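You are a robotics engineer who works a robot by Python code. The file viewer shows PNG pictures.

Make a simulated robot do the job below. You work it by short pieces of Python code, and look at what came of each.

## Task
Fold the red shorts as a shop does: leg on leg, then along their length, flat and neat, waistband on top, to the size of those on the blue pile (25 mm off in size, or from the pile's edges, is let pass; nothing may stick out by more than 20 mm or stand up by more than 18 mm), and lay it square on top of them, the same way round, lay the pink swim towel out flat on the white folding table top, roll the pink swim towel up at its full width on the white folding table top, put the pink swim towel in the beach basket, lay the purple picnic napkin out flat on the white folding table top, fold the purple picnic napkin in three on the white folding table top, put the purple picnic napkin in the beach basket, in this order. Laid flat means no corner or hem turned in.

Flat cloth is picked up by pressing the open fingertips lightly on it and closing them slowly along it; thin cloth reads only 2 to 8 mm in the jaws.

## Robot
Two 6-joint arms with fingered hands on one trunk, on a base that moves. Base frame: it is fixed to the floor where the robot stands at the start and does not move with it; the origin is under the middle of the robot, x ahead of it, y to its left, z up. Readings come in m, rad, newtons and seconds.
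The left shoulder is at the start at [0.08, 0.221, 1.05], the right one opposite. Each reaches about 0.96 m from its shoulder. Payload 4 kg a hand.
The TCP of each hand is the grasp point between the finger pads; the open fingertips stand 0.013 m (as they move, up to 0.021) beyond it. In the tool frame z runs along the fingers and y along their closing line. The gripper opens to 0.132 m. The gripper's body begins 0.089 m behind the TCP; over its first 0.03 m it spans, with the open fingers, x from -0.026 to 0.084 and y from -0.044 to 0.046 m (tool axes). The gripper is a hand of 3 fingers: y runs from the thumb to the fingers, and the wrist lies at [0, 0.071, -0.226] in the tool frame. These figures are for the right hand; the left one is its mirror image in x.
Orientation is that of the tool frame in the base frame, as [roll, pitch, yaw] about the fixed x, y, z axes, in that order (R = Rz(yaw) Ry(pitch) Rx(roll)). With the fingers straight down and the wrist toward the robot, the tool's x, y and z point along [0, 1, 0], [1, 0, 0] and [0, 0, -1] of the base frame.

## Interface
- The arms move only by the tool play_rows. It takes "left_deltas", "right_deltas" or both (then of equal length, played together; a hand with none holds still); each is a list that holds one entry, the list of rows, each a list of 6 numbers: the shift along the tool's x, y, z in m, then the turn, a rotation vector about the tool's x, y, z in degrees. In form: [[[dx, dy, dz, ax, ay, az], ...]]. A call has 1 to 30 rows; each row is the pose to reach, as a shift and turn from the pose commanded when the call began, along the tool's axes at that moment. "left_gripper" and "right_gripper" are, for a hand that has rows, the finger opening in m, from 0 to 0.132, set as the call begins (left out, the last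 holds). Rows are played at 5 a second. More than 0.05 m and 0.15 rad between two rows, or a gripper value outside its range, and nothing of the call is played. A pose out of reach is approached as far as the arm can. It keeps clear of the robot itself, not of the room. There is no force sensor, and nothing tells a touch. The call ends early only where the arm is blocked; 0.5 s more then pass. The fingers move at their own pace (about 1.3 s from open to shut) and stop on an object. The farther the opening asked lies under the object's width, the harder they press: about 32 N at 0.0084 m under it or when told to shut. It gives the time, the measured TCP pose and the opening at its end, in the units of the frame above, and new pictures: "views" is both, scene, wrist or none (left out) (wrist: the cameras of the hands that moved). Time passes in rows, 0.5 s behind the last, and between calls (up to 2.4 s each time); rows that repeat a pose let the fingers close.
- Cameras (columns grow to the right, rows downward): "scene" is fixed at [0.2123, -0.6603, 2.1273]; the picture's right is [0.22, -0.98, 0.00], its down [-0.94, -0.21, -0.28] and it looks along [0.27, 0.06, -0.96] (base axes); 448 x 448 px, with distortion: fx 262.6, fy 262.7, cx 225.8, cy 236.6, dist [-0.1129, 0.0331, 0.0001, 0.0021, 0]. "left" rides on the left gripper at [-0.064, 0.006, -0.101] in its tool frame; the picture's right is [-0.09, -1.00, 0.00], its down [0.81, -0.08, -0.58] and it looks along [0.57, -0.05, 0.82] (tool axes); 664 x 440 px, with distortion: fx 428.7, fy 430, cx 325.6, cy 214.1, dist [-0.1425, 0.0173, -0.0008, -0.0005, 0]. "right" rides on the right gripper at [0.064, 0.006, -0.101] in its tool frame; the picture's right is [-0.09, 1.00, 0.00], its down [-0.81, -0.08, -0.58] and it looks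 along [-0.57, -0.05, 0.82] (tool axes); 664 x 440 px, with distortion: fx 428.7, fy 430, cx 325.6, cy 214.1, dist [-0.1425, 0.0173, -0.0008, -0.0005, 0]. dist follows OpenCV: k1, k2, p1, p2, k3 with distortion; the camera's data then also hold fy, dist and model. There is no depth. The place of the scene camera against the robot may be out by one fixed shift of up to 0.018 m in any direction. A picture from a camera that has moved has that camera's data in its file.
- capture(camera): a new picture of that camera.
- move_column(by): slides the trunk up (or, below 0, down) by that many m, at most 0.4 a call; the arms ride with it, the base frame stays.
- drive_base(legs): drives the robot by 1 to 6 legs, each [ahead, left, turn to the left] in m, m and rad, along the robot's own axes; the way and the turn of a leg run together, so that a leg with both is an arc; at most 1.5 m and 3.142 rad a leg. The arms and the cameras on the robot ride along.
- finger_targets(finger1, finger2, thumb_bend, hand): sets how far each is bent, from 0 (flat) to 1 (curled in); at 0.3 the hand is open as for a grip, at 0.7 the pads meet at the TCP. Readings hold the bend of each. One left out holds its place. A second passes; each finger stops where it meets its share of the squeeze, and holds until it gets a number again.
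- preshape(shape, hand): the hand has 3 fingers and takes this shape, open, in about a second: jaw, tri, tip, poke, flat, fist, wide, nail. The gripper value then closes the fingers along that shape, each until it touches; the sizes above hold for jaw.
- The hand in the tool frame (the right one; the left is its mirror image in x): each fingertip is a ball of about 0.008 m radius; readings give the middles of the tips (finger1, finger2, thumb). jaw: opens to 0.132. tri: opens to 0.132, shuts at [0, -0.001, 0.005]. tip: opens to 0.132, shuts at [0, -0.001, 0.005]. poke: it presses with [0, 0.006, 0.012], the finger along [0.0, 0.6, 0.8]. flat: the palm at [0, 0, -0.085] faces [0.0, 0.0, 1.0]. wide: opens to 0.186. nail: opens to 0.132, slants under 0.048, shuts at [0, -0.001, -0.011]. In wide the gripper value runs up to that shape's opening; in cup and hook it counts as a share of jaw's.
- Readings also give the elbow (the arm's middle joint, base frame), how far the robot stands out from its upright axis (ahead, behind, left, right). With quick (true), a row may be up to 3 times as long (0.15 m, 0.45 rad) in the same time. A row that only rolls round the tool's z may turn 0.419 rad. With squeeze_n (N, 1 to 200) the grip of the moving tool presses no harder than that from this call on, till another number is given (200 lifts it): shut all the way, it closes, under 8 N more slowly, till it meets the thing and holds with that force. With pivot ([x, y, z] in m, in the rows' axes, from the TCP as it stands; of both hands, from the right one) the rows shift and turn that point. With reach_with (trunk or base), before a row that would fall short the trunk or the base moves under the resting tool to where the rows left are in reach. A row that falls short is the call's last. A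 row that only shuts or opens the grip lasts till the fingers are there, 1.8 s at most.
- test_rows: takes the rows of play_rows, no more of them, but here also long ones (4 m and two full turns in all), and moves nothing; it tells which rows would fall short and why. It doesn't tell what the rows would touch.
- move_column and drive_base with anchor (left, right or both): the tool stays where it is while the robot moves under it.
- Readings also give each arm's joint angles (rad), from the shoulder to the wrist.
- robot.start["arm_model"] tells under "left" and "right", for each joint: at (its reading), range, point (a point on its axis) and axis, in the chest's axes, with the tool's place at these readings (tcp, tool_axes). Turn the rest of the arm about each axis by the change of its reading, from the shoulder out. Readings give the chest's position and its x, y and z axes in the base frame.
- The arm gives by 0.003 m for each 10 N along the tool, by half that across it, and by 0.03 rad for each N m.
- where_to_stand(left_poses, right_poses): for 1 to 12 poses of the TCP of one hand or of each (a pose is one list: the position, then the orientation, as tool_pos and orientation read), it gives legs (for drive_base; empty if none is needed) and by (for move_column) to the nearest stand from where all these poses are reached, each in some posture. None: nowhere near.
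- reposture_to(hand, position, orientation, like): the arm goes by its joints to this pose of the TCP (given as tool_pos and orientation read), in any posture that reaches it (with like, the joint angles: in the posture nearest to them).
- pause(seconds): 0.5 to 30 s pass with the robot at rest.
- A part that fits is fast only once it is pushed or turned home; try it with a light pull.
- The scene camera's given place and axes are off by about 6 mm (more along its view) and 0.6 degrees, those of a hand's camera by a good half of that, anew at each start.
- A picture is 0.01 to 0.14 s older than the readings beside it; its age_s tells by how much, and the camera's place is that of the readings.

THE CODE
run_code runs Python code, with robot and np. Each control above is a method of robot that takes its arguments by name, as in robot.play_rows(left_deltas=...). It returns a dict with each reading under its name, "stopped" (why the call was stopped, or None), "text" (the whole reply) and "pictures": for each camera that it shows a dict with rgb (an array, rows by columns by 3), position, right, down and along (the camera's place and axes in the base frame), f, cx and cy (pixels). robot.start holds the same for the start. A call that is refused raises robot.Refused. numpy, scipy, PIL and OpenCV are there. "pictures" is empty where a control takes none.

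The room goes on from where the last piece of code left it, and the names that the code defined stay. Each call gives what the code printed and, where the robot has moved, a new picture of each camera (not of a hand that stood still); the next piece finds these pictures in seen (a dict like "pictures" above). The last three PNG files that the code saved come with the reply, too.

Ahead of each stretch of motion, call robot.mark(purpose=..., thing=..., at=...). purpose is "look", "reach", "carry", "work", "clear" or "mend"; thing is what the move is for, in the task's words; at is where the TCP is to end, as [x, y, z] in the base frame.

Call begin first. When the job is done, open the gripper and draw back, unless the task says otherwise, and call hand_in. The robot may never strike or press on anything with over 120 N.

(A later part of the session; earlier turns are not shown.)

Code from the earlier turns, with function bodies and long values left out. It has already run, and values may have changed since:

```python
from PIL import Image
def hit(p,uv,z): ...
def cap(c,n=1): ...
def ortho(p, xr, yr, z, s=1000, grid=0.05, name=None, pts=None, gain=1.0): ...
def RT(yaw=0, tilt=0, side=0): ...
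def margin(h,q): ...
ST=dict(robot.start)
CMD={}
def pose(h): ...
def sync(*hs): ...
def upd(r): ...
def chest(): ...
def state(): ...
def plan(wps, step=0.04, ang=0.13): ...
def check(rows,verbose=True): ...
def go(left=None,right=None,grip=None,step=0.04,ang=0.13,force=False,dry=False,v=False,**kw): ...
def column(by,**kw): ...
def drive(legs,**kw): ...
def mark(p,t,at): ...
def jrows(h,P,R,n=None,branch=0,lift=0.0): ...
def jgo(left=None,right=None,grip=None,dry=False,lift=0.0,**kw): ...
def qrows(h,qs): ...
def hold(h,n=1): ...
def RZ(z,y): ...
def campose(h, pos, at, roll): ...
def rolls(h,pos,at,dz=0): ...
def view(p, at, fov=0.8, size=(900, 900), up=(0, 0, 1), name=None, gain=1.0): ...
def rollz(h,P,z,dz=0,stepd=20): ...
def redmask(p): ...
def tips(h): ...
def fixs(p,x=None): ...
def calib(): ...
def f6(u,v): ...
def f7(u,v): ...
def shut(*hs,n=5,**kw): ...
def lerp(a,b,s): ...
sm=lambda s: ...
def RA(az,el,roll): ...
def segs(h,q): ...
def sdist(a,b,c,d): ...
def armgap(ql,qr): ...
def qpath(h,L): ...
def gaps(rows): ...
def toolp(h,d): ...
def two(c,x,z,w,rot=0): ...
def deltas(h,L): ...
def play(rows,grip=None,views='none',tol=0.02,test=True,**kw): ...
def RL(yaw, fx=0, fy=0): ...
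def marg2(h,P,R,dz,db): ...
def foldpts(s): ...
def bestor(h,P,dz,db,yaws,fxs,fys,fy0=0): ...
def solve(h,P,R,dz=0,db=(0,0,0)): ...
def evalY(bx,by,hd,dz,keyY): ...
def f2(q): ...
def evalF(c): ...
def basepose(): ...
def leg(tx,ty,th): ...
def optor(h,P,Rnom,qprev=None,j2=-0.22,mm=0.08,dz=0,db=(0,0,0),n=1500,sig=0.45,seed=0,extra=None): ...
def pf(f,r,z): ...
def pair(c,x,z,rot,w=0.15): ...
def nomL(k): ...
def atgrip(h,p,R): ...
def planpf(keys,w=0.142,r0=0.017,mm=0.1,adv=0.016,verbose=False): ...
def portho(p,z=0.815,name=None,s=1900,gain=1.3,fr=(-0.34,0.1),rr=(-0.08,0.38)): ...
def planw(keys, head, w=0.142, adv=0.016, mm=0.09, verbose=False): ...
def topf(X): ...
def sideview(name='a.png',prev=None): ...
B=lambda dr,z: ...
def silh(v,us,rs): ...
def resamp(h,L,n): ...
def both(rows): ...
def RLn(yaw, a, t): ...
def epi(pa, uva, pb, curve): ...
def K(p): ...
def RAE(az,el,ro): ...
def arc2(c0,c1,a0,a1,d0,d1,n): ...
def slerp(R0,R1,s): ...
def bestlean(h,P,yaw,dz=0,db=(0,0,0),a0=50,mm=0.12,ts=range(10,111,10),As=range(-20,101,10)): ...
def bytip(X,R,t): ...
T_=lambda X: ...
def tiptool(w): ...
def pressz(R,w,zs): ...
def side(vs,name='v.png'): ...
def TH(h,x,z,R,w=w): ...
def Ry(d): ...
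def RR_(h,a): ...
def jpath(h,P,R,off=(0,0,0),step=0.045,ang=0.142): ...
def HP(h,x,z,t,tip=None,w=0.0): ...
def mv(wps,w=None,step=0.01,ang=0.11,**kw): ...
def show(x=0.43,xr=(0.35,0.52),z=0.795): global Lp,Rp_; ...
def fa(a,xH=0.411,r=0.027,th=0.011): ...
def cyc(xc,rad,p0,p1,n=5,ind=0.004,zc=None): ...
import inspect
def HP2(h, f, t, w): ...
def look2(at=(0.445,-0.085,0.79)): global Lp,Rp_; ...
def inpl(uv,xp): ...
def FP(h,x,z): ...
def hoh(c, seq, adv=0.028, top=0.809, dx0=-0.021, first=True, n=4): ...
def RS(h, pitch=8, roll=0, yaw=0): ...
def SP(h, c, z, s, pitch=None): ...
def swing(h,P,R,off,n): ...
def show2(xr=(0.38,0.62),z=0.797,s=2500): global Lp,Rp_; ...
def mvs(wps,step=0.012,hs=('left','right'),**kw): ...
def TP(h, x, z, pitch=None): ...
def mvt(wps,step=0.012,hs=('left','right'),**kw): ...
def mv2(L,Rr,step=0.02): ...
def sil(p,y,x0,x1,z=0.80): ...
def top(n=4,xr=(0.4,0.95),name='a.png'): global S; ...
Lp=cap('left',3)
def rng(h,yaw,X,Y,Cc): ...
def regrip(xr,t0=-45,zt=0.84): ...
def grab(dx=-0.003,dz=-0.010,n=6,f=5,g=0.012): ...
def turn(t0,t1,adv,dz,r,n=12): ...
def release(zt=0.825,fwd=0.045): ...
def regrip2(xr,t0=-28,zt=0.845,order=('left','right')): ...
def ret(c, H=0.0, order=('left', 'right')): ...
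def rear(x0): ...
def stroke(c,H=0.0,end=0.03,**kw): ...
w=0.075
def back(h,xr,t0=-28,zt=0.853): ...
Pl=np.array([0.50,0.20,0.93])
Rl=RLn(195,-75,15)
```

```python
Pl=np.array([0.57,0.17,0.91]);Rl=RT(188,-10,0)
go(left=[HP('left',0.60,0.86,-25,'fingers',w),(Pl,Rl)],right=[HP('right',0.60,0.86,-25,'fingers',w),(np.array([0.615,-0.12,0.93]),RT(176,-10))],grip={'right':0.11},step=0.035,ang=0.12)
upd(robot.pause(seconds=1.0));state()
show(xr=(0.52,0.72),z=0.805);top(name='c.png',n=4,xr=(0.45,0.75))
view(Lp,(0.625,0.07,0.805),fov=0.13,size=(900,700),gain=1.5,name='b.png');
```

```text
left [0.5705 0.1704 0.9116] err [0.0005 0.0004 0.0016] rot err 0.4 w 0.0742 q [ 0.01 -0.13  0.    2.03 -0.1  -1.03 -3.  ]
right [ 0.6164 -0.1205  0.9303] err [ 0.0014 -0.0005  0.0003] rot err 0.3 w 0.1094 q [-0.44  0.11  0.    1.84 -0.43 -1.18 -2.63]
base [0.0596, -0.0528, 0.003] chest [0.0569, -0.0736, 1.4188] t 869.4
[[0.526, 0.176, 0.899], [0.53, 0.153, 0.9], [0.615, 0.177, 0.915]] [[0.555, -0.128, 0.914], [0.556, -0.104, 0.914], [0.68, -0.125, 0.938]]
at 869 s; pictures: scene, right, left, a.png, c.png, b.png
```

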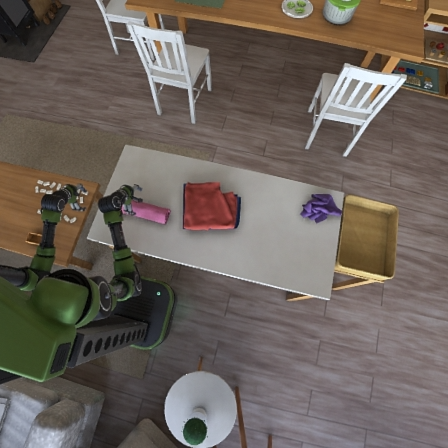

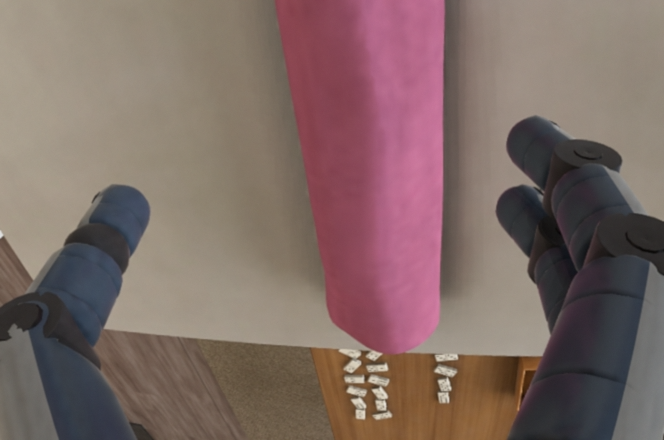

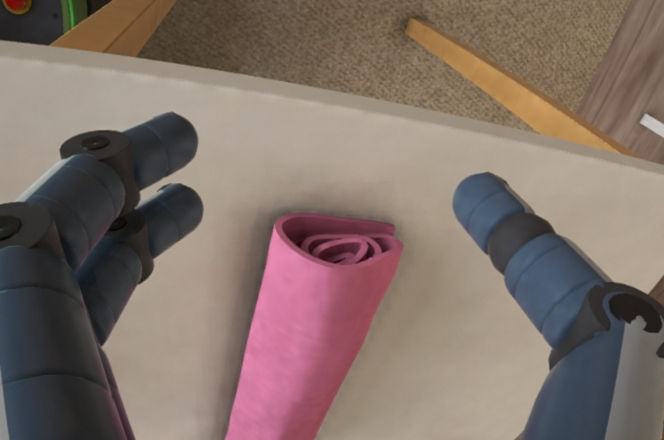

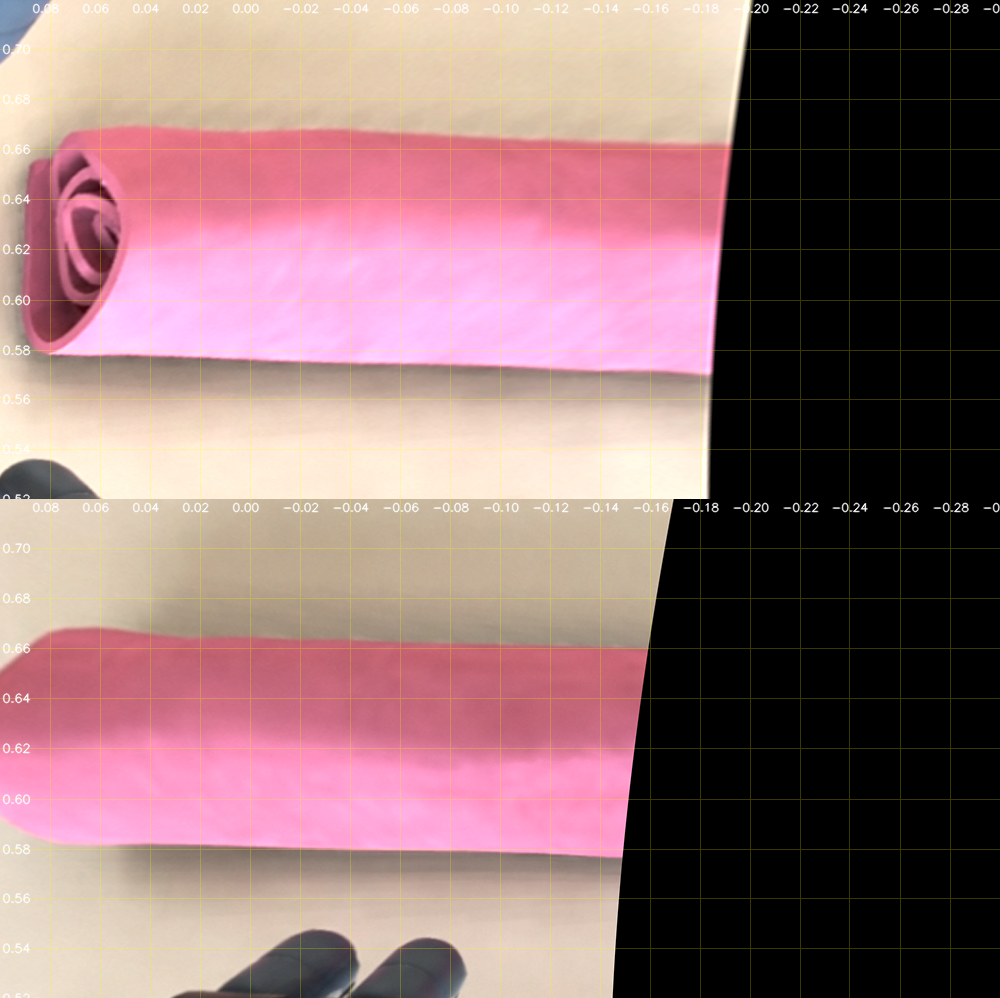

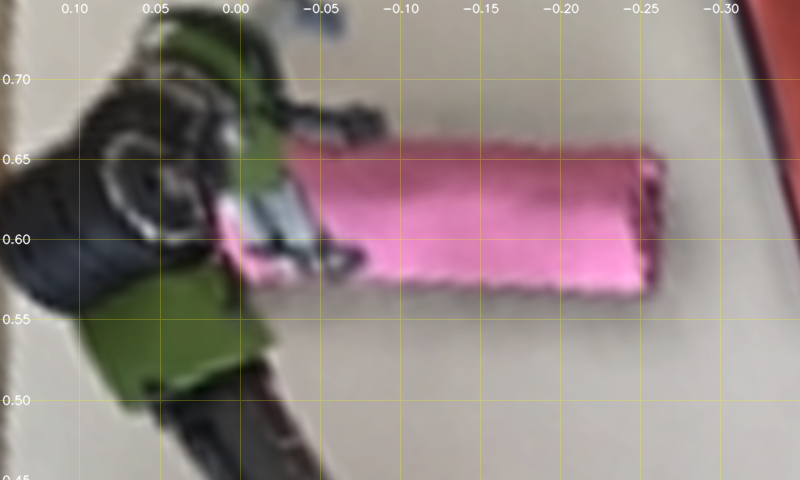

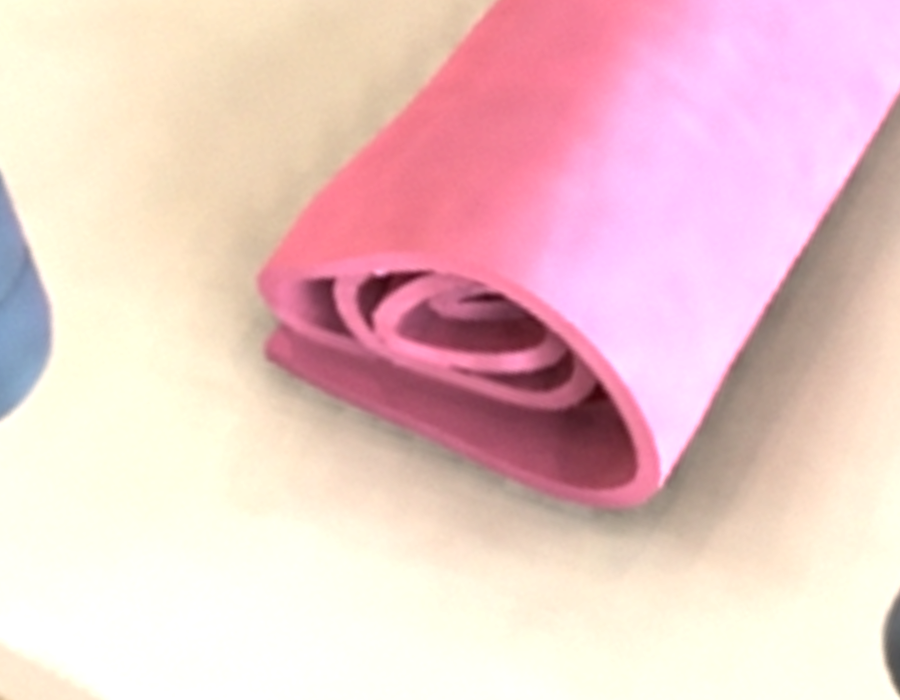

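```python
S=fixs(cap('scene',10))
ortho(S,(0.35,1.15),(-1.65,-0.6),0.80,s=1000,name='a.png',gain=1.2)
ortho(S,(-0.7,1.1),(-2.0,0.4),0.0,s=480,grid=0.1,name='b.png',gain=1.3)
print({k:ST[k] for k in ST if 'stand' in k or 'out' in k})
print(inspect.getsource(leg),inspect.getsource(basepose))
```

```text
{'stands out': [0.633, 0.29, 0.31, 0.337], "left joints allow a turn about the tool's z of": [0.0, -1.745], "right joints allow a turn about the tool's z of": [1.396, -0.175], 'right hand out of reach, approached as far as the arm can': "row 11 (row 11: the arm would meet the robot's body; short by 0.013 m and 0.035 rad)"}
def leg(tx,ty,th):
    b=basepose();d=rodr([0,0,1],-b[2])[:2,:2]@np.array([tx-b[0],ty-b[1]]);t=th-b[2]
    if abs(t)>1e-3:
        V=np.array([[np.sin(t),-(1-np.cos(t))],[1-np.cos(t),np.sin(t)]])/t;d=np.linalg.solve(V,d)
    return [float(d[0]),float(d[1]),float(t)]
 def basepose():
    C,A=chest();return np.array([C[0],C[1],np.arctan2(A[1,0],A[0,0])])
at 869 s; pictures: a.png, b.png
```

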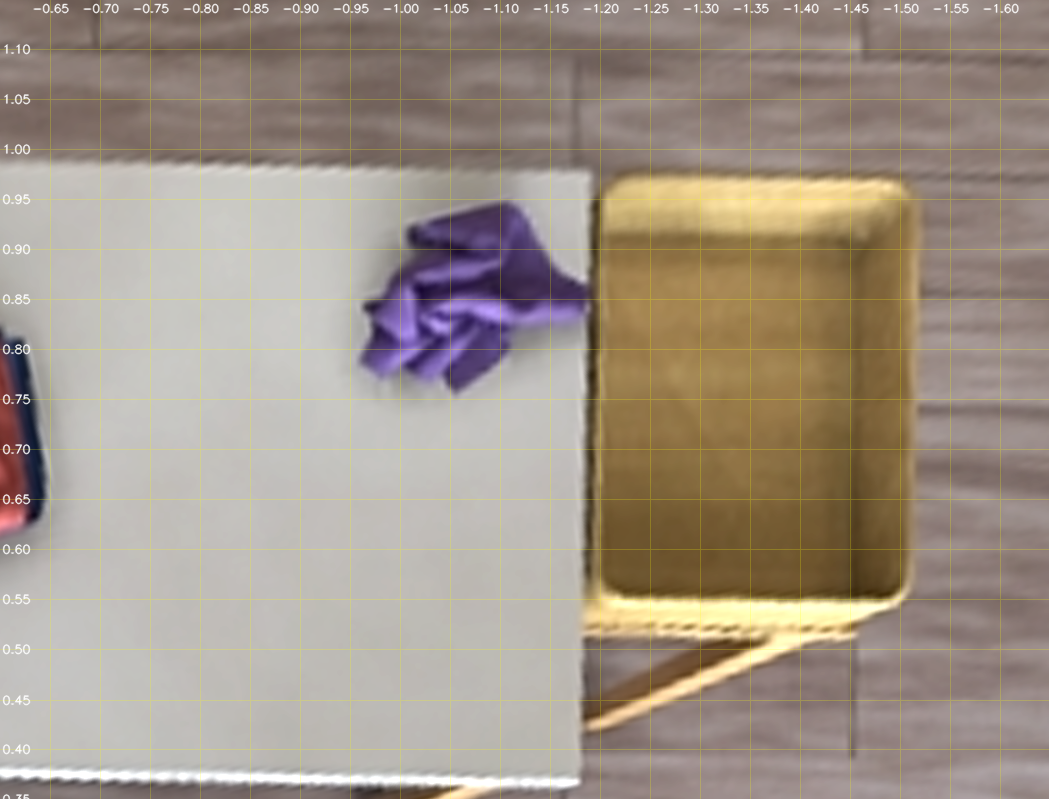

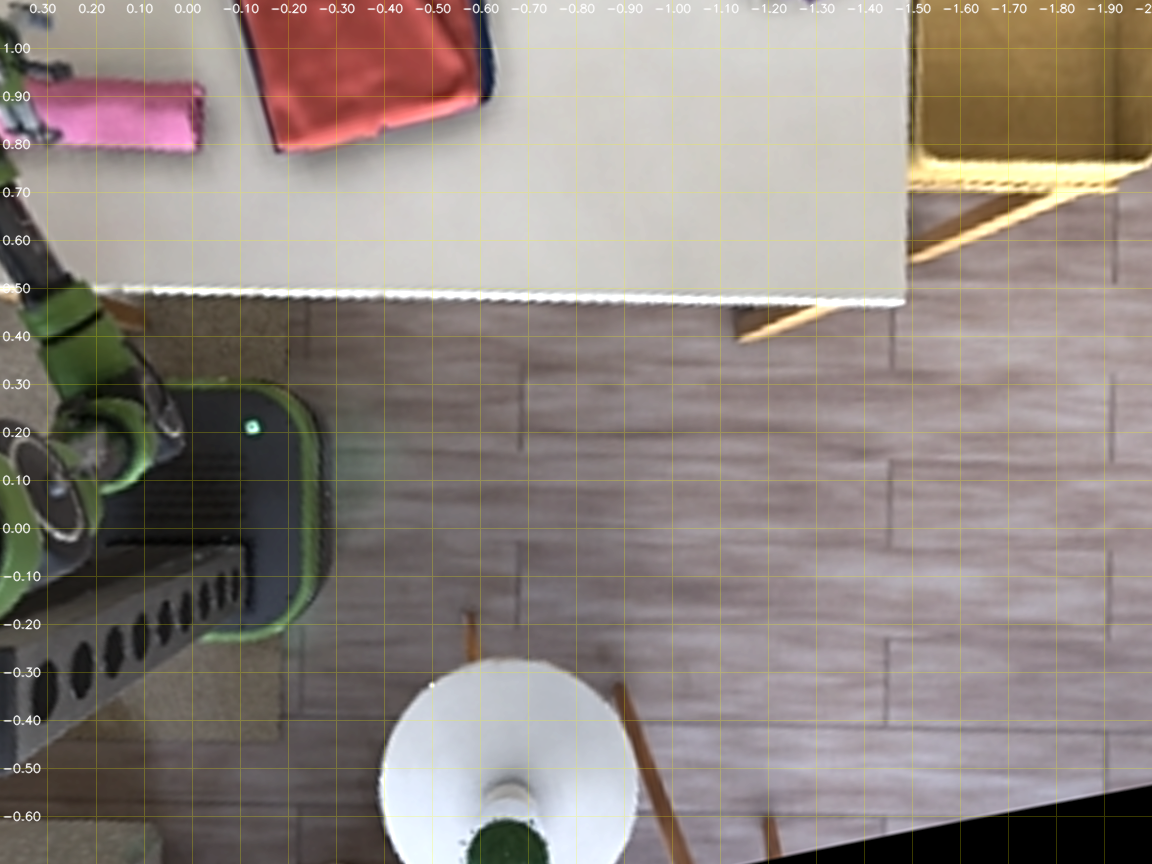

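```python
Pg=np.array([0.617,-0.094,0.7995]);Rg=RT(177.5,0)
mark('reach','pink swim towel',Pg)
go(right=[(Pg+[0,0,0.06],Rg),(Pg,Rg)],step=[0.04,0.02],grip={'right':0.112})
print(tips('right').round(3))
Rp_=cap('right',1);Image.fromarray(Rp_['rgb']).save('b.png')
play({'right':[CMD['right']]*9},{'right':0.028},squeeze_n=4);state();print(tips('right').round(3))
```

```text
[[ 0.554 -0.104  0.794]
 [ 0.556 -0.08   0.794]
 [ 0.683 -0.097  0.794]]
left [0.5705 0.1705 0.9116] err [0.0005 0.0005 0.0016] rot err 0.4 w 0.0742 q [ 0.01 -0.13  0.    2.03 -0.1  -1.03 -3.  ]
right [ 0.6183 -0.0946  0.7994] err [ 0.0013 -0.0006 -0.0001] rot err 0.4 w 0.0335 q [-0.44  0.2   0.    1.38 -0.38 -0.98 -2.54]
base [0.0596, -0.0528, 0.003] chest [0.0569, -0.0735, 1.4188] t 873.5
[[ 0.592 -0.106  0.795]
 [ 0.596 -0.081  0.794]
 [ 0.641 -0.096  0.796]]
at 874 s; pictures: scene, right, b.png
```

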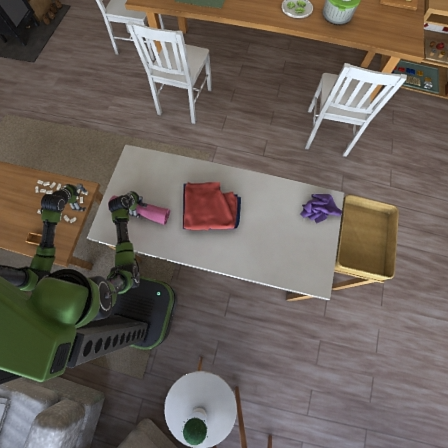

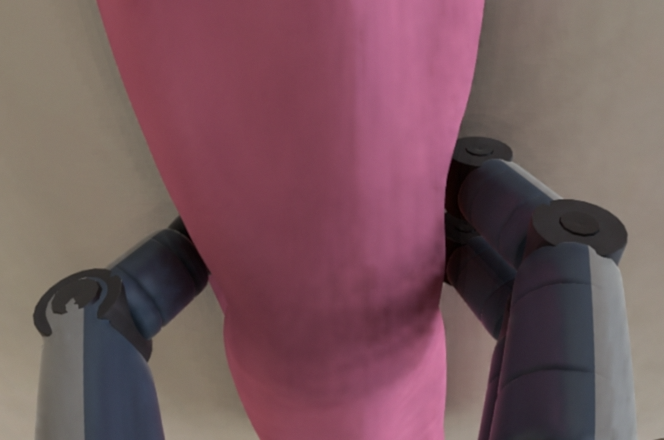

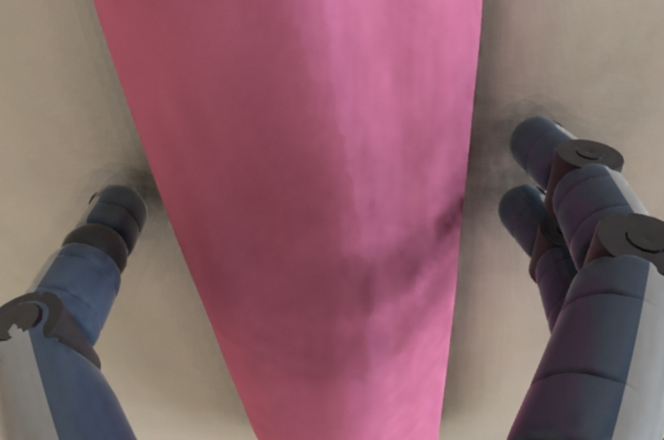

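```python
print(state())
print(basepose())
```

```text
left [0.5705 0.1705 0.9116] err [0.0005 0.0005 0.0016] rot err 0.4 w 0.0742 q [ 0.01 -0.13  0.    2.03 -0.1  -1.03 -3.  ]
right [ 0.6183 -0.0946  0.7994] err [ 0.0013 -0.0006 -0.0001] rot err 0.4 w 0.0335 q [-0.44  0.2   0.    1.38 -0.38 -0.98 -2.54]
base [0.0596, -0.0528, 0.003] chest [0.0569, -0.0735, 1.4188] t 873.5
None
[ 0.0569 -0.0735  0.0016]
at 874 s; pictures: none, as the robot has not moved
```

```python
Sx=cap('scene',4)
from PIL import Image
im=Image.fromarray(np.clip(Sx['rgb'],0,255).astype(np.uint8)).resize((1120,1120),Image.BICUBIC); im.save('sc.png')
```

```text
at 874 s; pictures: sc.png
```

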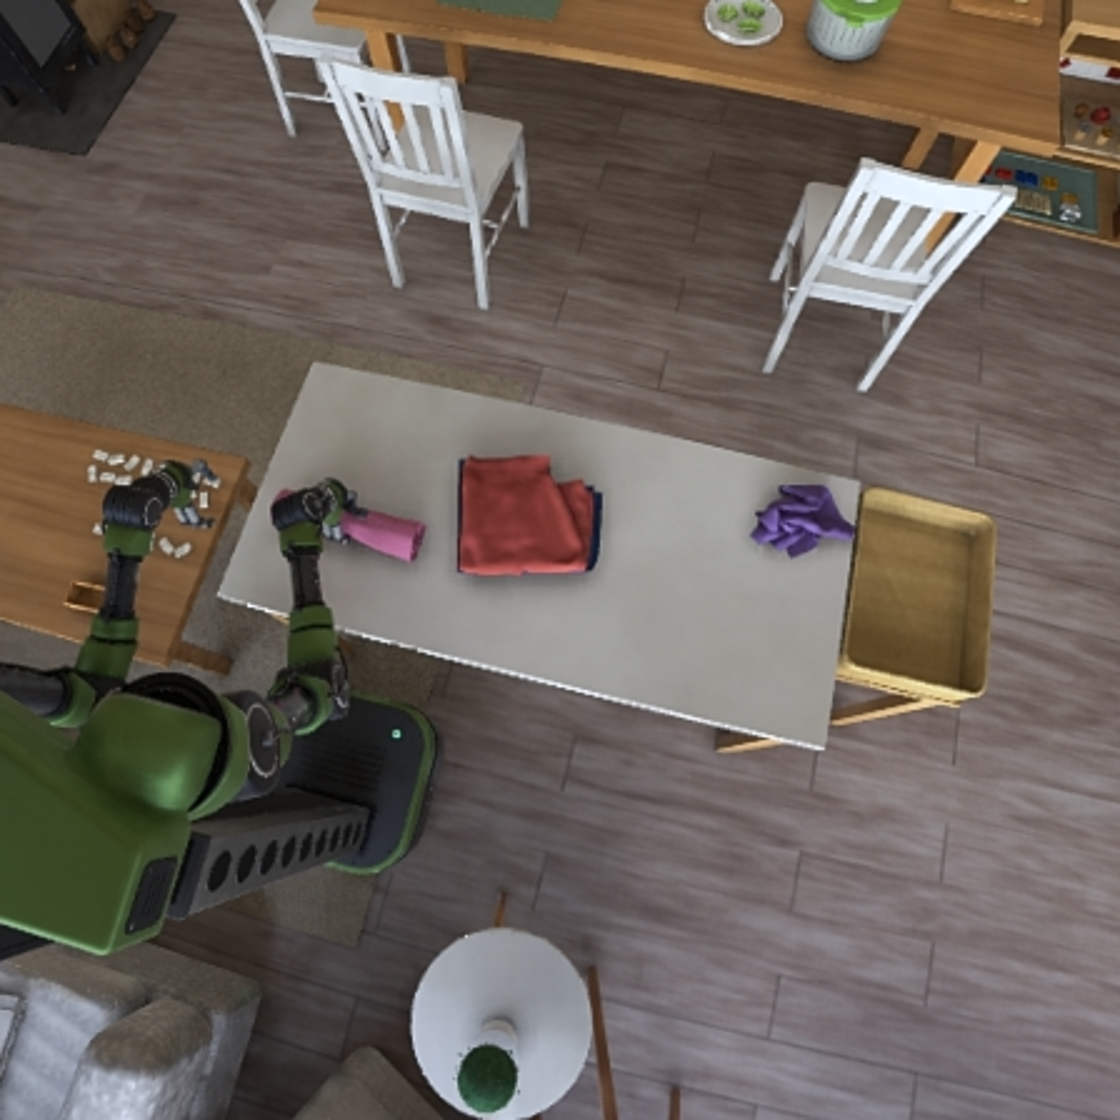

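```python
mark('carry','pink swim towel',(0.618,-0.095,1.0))
P0,R0_=CMD['right']
go(right=[(P0+[0,0,0.02],R0_),(P0+[0,0,0.075],R0_)],step=[0.007,0.014])
state()
Lp=cap('left',2);Rp_=cap('right',2)
side([Lp,Rp_],'v.png')
v=view(Lp,(0.618,-0.095,0.85),0.9,name='w.png')
```

```text
left [0.5706 0.1705 0.9115] err [0.0006 0.0005 0.0015] rot err 0.4 w 0.0742 q [ 0.01 -0.13  0.    2.03 -0.1  -1.03 -3.  ]
right [ 0.6172 -0.0948  0.8745] err [ 0.0002 -0.0008  0.    ] rot err 0.4 w 0.0253 q [-0.45  0.2   0.    1.6  -0.34 -1.18 -2.63]
base [0.0596, -0.0528, 0.003] chest [0.0572, -0.0735, 1.4188] t 875.5
at 876 s; pictures: scene, right, v.png, w.png
```

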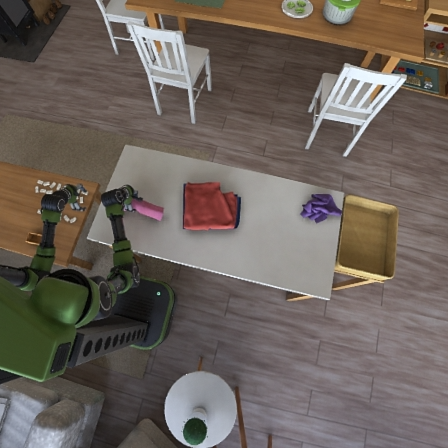

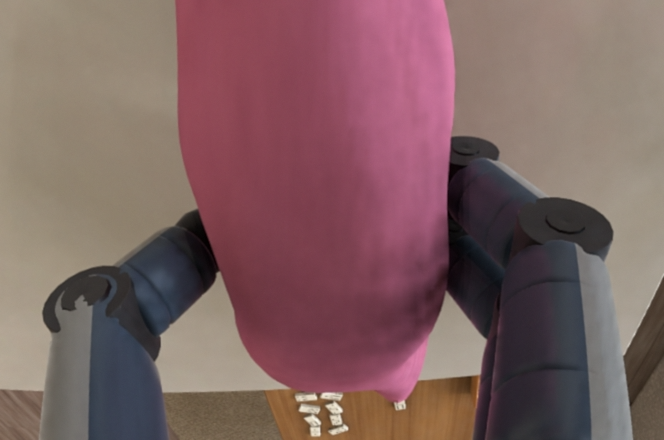

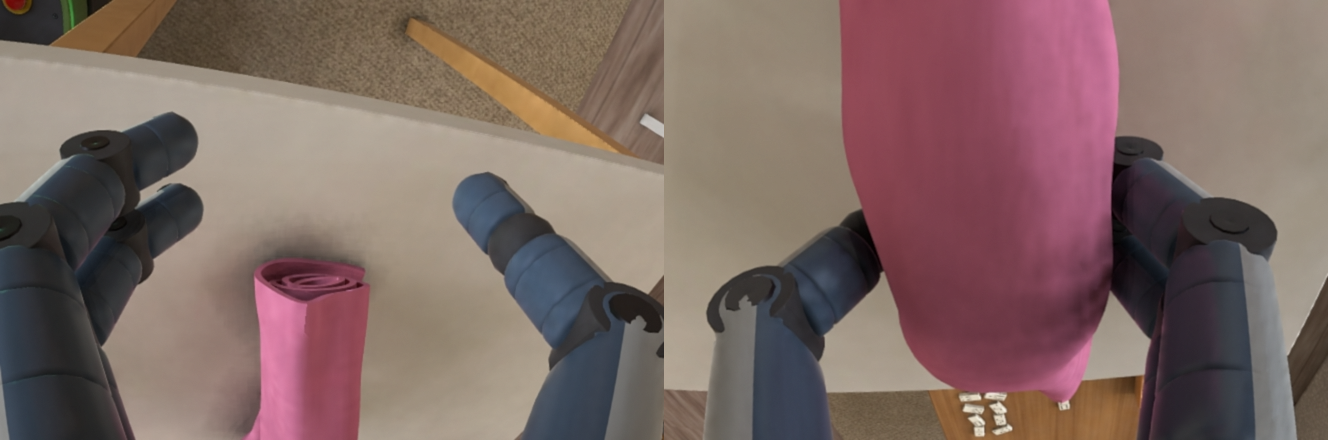

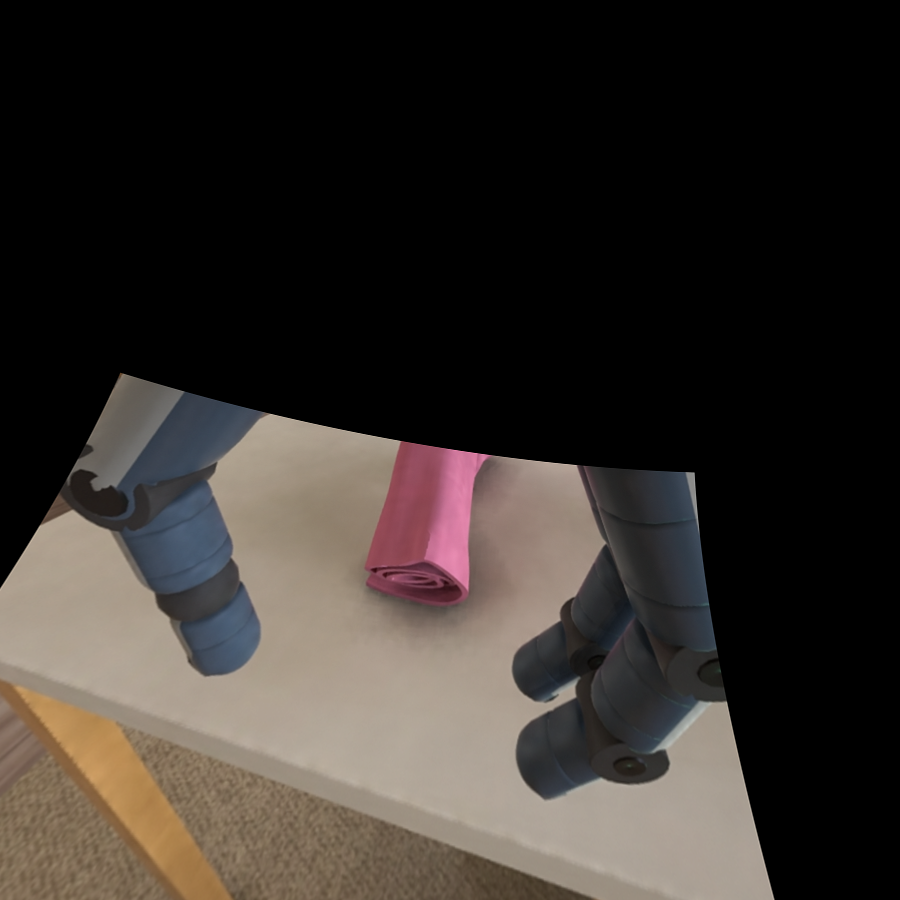

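```python
P0,R0_=CMD['right']
print(go(left=[((0.55,0.2,0.95),RT(190,-10,12)),((0.53,0.22,1.0),RT(192,-10,28))],right=[((0.617,-0.094,0.94),R0_),((0.61,-0.094,1.0),R0_)],step=0.016,dry=True))
go(left=[((0.55,0.2,0.95),RT(190,-10,12)),((0.53,0.22,1.0),RT(192,-10,28))],right=[((0.617,-0.094,0.94),R0_),((0.61,-0.094,1.0),R0_)],step=0.016,grip={'right':0.022})
state()
Lp=cap('left',2);Rp_=cap('right',2)
side([Lp,Rp_],'v.png')
v=view(Lp,(0.61,-0.095,0.95),1.0,name='w.png')
```

```text
chk left n 9 margin -0.14 elbowz 1.04 jump 6.26 qend [ 0.5  -0.11  0.    2.21  0.63 -1.32  3.09] BAD [(0, [0.05, -0.13, 0.0, 2.06, -0.03, -1.06, -3.03]), (1, [0.1, -0.13, 0.0, 2.09, 0.04, -1.08, -3.06]), (2, [0.15, -0.14, 0.0, 2.12, 0.11, -1.1, -3.09])]
chk right n 9 margin 0.27 elbowz 1.05 jump 0.05 qend [-0.46  0.3   0.    1.86 -0.32 -1.53 -2.73]  []
False
chk left n 9 margin -0.14 elbowz 1.04 jump 6.26 qend [ 0.5  -0.11  0.    2.21  0.63 -1.32  3.09] BAD [(0, [0.05, -0.13, 0.0, 2.06, -0.03, -1.06, -3.03]), (1, [0.1, -0.13, 0.0, 2.09, 0.04, -1.08, -3.06]), (2, [0.15, -0.14, 0.0, 2.12, 0.11, -1.1, -3.09])]
Traceback (most recent call last):
  File "code319", line 3, in <module>
    go(left=[((0.55,0.2,0.95),RT(190,-10,12)),((0.53,0.22,1.0),RT(192,-10,28))],right=[((0.617,-0.094,0.94),R0_),((0.61,-0.094,1.0),R0_)],step=0.016,grip={'right':0.022})
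    ~~^^^^^^^^^^^^^^^^^^^^^^^^^^^^^^^^^^^^^^^^^^^^^^^^^^^^^^^^^^^^^^^^^^^^^^^^^^^^^^^^^^^^^^^^^^^^^^^^^^^^^^^^^^^^^^^^^^^^^^^^^^^^^^^^^^^^^^^^^^^^^^^^^^^^^^^^^^^^^^^^^^^^
  File "code7", line 78, in go
    if not ok and not force: raise RuntimeError('plan not reachable')
                             ^^^^^^^^^^^^^^^^^^^^^^^^^^^^^^^^^^^^^^^^
RuntimeError: plan not reachable
at 876 s; pictures: none, as the robot has not moved
```

```python
P0,R0_=CMD['right']
Lw=[((0.55,0.18,0.98),RT(202,-5,6)),((0.52,0.17,1.08),RT(216,0,18))]
Rw=[((0.617,-0.094,0.94),R0_),((0.61,-0.094,1.01),R0_)]
ok=go(left=Lw,right=Rw,step=0.02,dry=True)
if ok:
    go(left=Lw,right=Rw,step=0.02,grip={'right':0.022})
    state()
    Lp=cap('left',2);Rp_=cap('right',2)
    side([Lp,Rp_],'v.png')
    v=view(Lp,(0.61,-0.095,0.95),1.0,name='w.png')
```

```text
chk left n 10 margin 0.06 elbowz 1.04 jump 0.09 qend [ 0.12  0.04  0.    2.45 -0.1  -1.75 -2.57]  []
chk right n 10 margin 0.26 elbowz 1.05 jump 0.05 qend [-0.46  0.31  0.    1.88 -0.32 -1.55 -2.74]  []
left [0.5209 0.172  1.0804] err [0.0009 0.002  0.0004] rot err 0.2 w 0.0742 q [ 0.12  0.03  0.    2.46 -0.1  -1.74 -2.57]
right [ 0.6101 -0.0954  1.0101] err [ 0.0001 -0.0014  0.0001] rot err 0.4 w 0.0244 q [-0.46  0.3   0.    1.88 -0.32 -1.55 -2.75]
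base [0.0596, -0.0528, 0.003] chest [0.0573, -0.0734, 1.4188] t 878.9
at 880 s; pictures: scene, right, left, v.png, w.png
```

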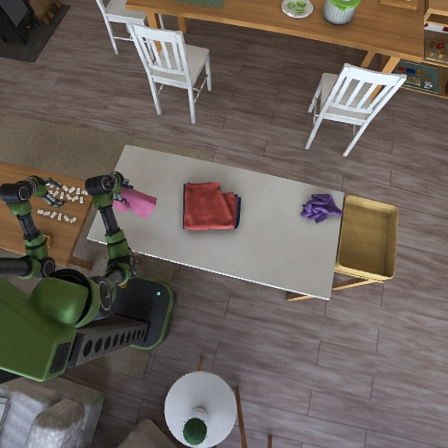

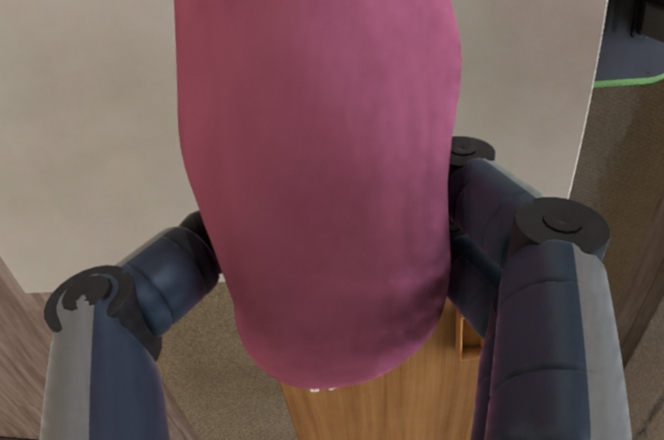

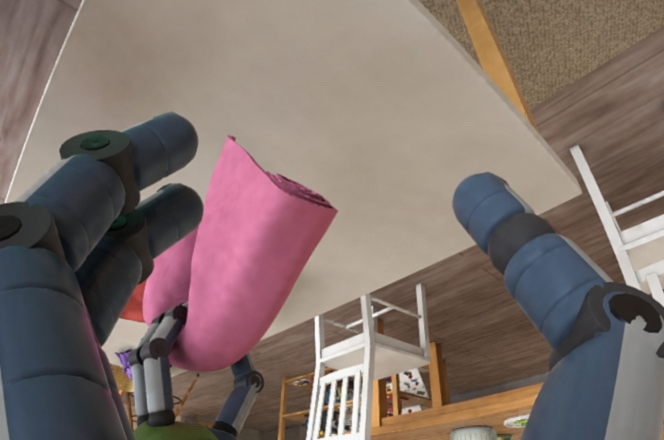

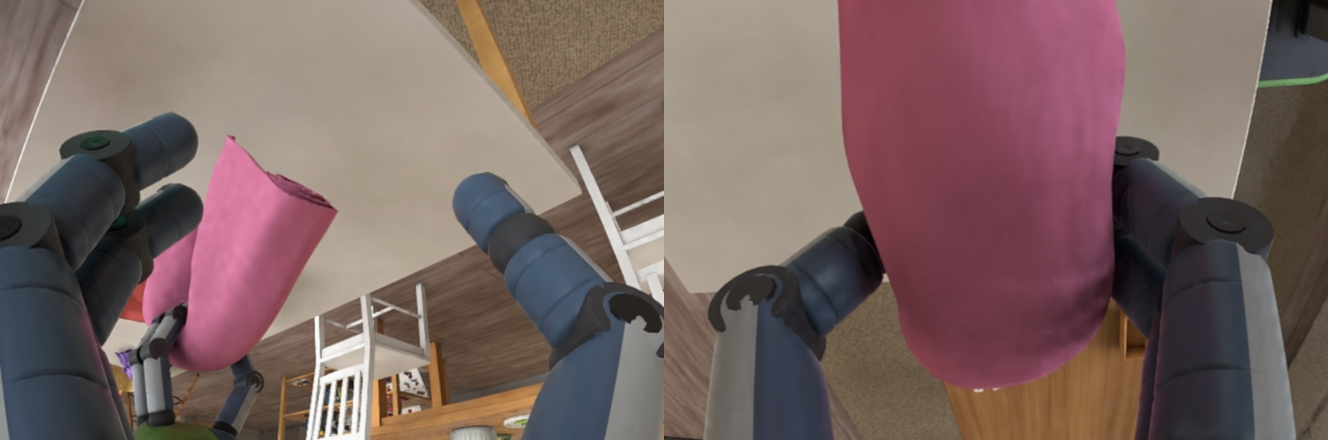

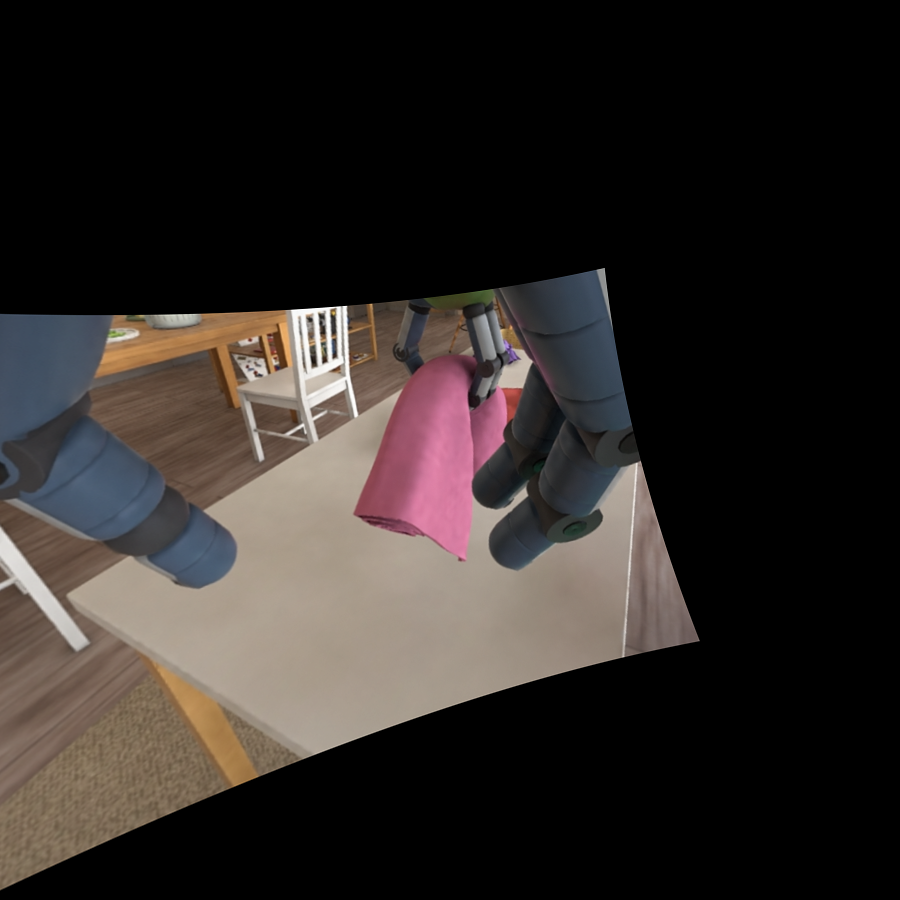

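```python
for uv in [(231,137),(335,210),(290,185)]:
    print(uv)
    for z in (0.86,0.88,0.9,0.92,0.94,0.96):
        X=hit(Lp,[uv],z)[0];print('  ',X.round(3),np.linalg.norm(X-[0.61,-0.095,1.03]).round(3))
S=fixs(cap('scene',4))
v=view(S,(0.61,-0.095,0.95),0.5,up=(1,0,0),name='w.png',gain=1.2)
ortho(S,(0.3,1.1),(-1.65,-0.6),0.79,s=1000,name='a.png',gain=1.2)
```

```text
(231, 137)
   [ 0.569 -0.031  0.86 ] 0.186
   [ 0.561 -0.013  0.88 ] 0.178
   [0.554 0.005 0.9  ] 0.174
   [0.547 0.024 0.92 ] 0.174
   [0.539 0.042 0.94 ] 0.179
   [0.532 0.06  0.96 ] 0.187
(335, 210)
   [ 0.716 -0.048  0.86 ] 0.206
   [ 0.699 -0.028  0.88 ] 0.187
   [ 0.682 -0.009  0.9  ] 0.172
   [0.664 0.011 0.92 ] 0.162
   [0.647 0.03  0.94 ] 0.159
   [0.63 0.05 0.96] 0.162
(290, 185)
   [ 0.652 -0.048  0.86 ] 0.181
   [ 0.639 -0.029  0.88 ] 0.167
   [ 0.626 -0.009  0.9  ] 0.157
   [0.613 0.01  0.92 ] 0.152
   [0.601 0.03  0.94 ] 0.154
   [0.588 0.049 0.96 ] 0.162
at 880 s; pictures: w.png, a.png
```

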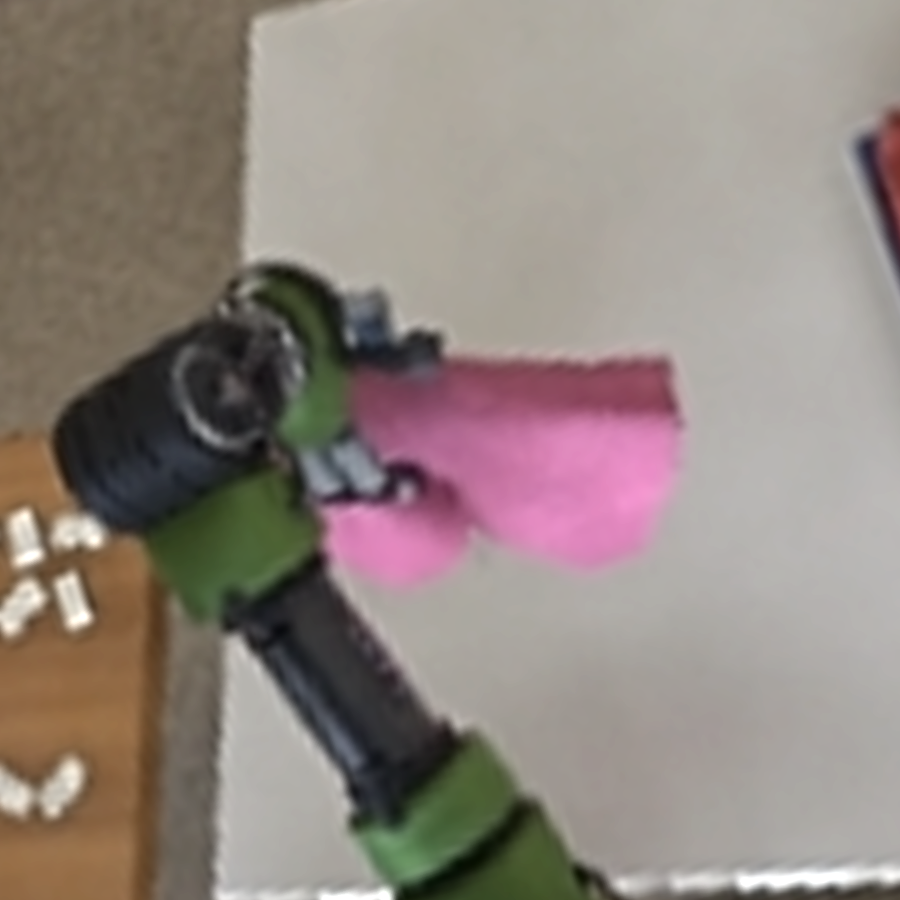

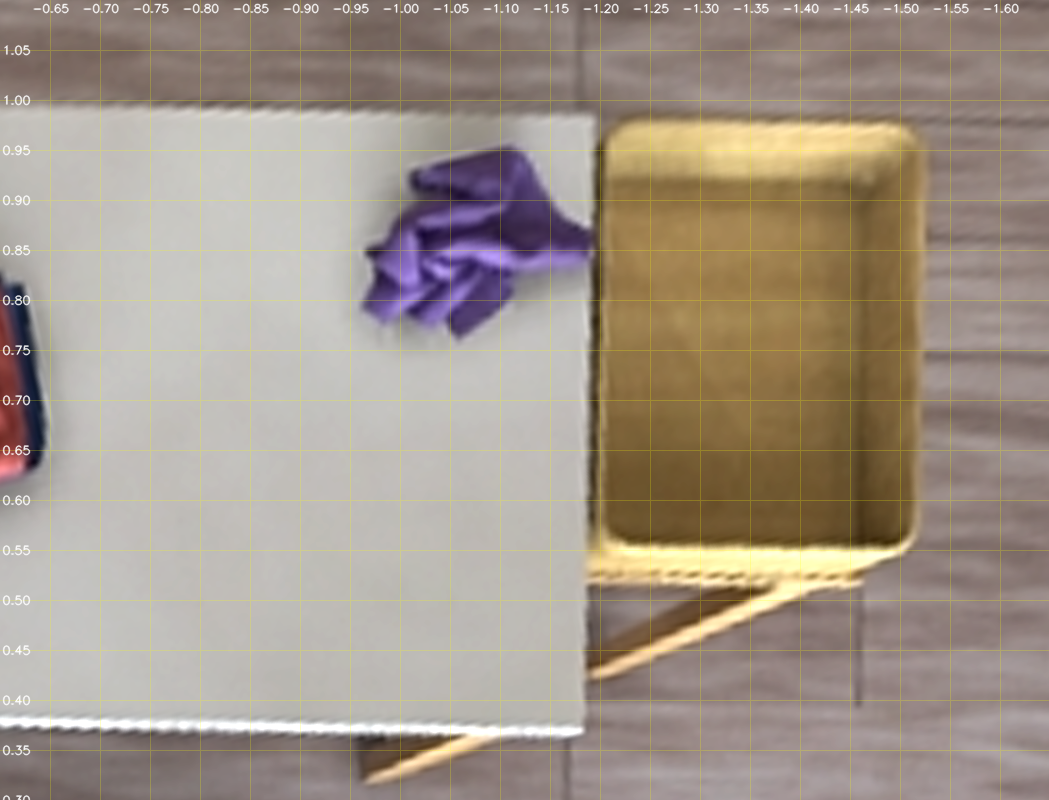

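```python
print({k:v for k,v in ST.items() if k not in ('pictures','text')})
ortho(S,(-0.7,0.8),(-1.9,0.3),0.0,s=500,grid=0.1,name='a.png',gain=1.3)
ortho(S,(-0.7,0.8),(-1.9,0.3),0.28,s=500,grid=0.1,name='b.png',gain=1.3)
```

```text
{'stopped': None, 'time_s': 878.9, 'left_tool_pos': [0.5209, 0.172, 1.0804], 'left_orientation': [-3.138, -0.313, -0.943], 'left_gripper_width': 0.0742, 'left_shape': 'jaw', 'left_bend': [0.48, 0.47, 0.48], 'left_fingertips': [[-0.0119, 0.0444, 0.0046], [0.0117, 0.0442, 0.0042], [0.0, -0.0453, 0.0044]], 'left_joint angles': [0.124, 0.028, 0.0, 2.456, -0.096, -1.737, -2.573], 'left_elbow': [0.1855, 0.1744, 1.0384], 'right_tool_pos': [0.6101, -0.0954, 1.0101], 'right_orientation': [-3.138, 0.002, -1.609], 'right_gripper_width': 0.0244, 'right_shape': 'jaw', 'right_bend': [0.62, 0.63, 0.63], 'right_fingertips': [[0.0118, 0.0212, 0.0049], [-0.0117, 0.0189, 0.0051], [-0.0002, -0.0192, 0.0033]], 'right_joint angles': [-0.456, 0.298, 0.0, 1.883, -0.319, -1.548, -2.747], 'right_elbow': [0.2703, -0.2112, 1.0667], 'trunk travel left (down, up)': [-0.667, 0.173], 'robot x, y, heading': [0.0596, -0.0528, 0.003], 'stands out': [0.616, 0.29, 0.326, 0.337], 'chest position': [0.0573, -0.0734, 1.4188], 'chest axes': [[1.0, 0.0016, 0.0012], [-0.0016, 0.9999, 0.0131], [-0.0011, -0.0131, 0.9999]], 'arm_model': {'left': {'at': [0.0, 0.69307, 0.0, 0.70721, 0.0, -1.59628, 0.00017], 'range': [[-1.8675, 1.8675], [-1.15192, 2.16421], [0.0, 0.0], [0.03491, 2.56563], [-2.86234, 2.86234], [-2.00713, 2.00713], [-3.00197, 3.00197]], 'point': [[0.0764, 0.2216, 0.0978], [0.0767, 0.2216, -0.0058], [0.1488, 0.2215, -0.0921], [0.3463, 0.2214, -0.2691], [0.4479, 0.2214, -0.3248], [0.6772, 0.2213, -0.3635], [0.6638, 0.2213, -0.4322]], 'axis': [[-0.0032, 0.0007, 1.0], [0.0, -1.0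, 0.0007], [0.0, 0.0, 0.0], [0.0, -1.0, 0.0007], [-0.986, 0.0001, 0.1666], [0.0, -1.0, 0.0007], [0.1916, 0.0007, 0.9815]], 'slides': [False, False, False, False, False, False, False], 'tcp': [0.7246, 0.2212, -0.5952], 'tool_axes': [[-0.0001, 1.0, -0.0007], [0.875, 0.0005, 0.4841], [0.4841, -0.0005, -0.875]]}, 'right': {'at': [0.53198, 1.32313, 0.0, 2.30034, 0.36844, 2.00713, -0.26145], 'range': [[-1.8675, 1.8675], [-1.15192, 2.16421], [0.0, 0.0], [0.03491, 2.56563], [-2.86234, 2.86234], [-2.00713, 2.00713], [-3.00197, 3.00197]], 'point': [[0.0764, -0.22, 0.0981], [0.0767, -0.2201, -0.0055], [0.1708, -0.2754, -0.0327], [0.3982, -0.4092, -0.0594], [0.3831, -0.4005, 0.0551], [0.2896, -0.3457, 0.2608], [0.2448, -0.3458, 0.2071]], 'axis': [[0.0032, -0.0007, -1.0], [-0.5072, -0.8618, -0.001], [0.0, 0.0, 0.0], [-0.5072, -0.8618, -0.001], [-0.4022, 0.2357, 0.8847], [-0.1987, -0.9657, 0.167], [-0.64, -0.0012, -0.7684]], 'slides': [False, False, False, False, False, False, False], 'tcp': [0.2197, -0.346, 0.035], 'tool_axes': [[0.0, 1.0, -0.0016], [1.0, 0.0, 0.0036], [0.0036, -0.0016, -1.0]]}}, "left joints allow a turn about the tool's z of": [0.524, -0.349], "right joints allow a turn about the tool's z of": [1.047, -0.175], 'right hand out of reach, approached as far as the arm can': "row 11 (row 11: the arm would meet the robot's body; short by 0.013 m and 0.035 rad)", 'taken': ''}
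at 880 s; pictures: a.png, b.png
```

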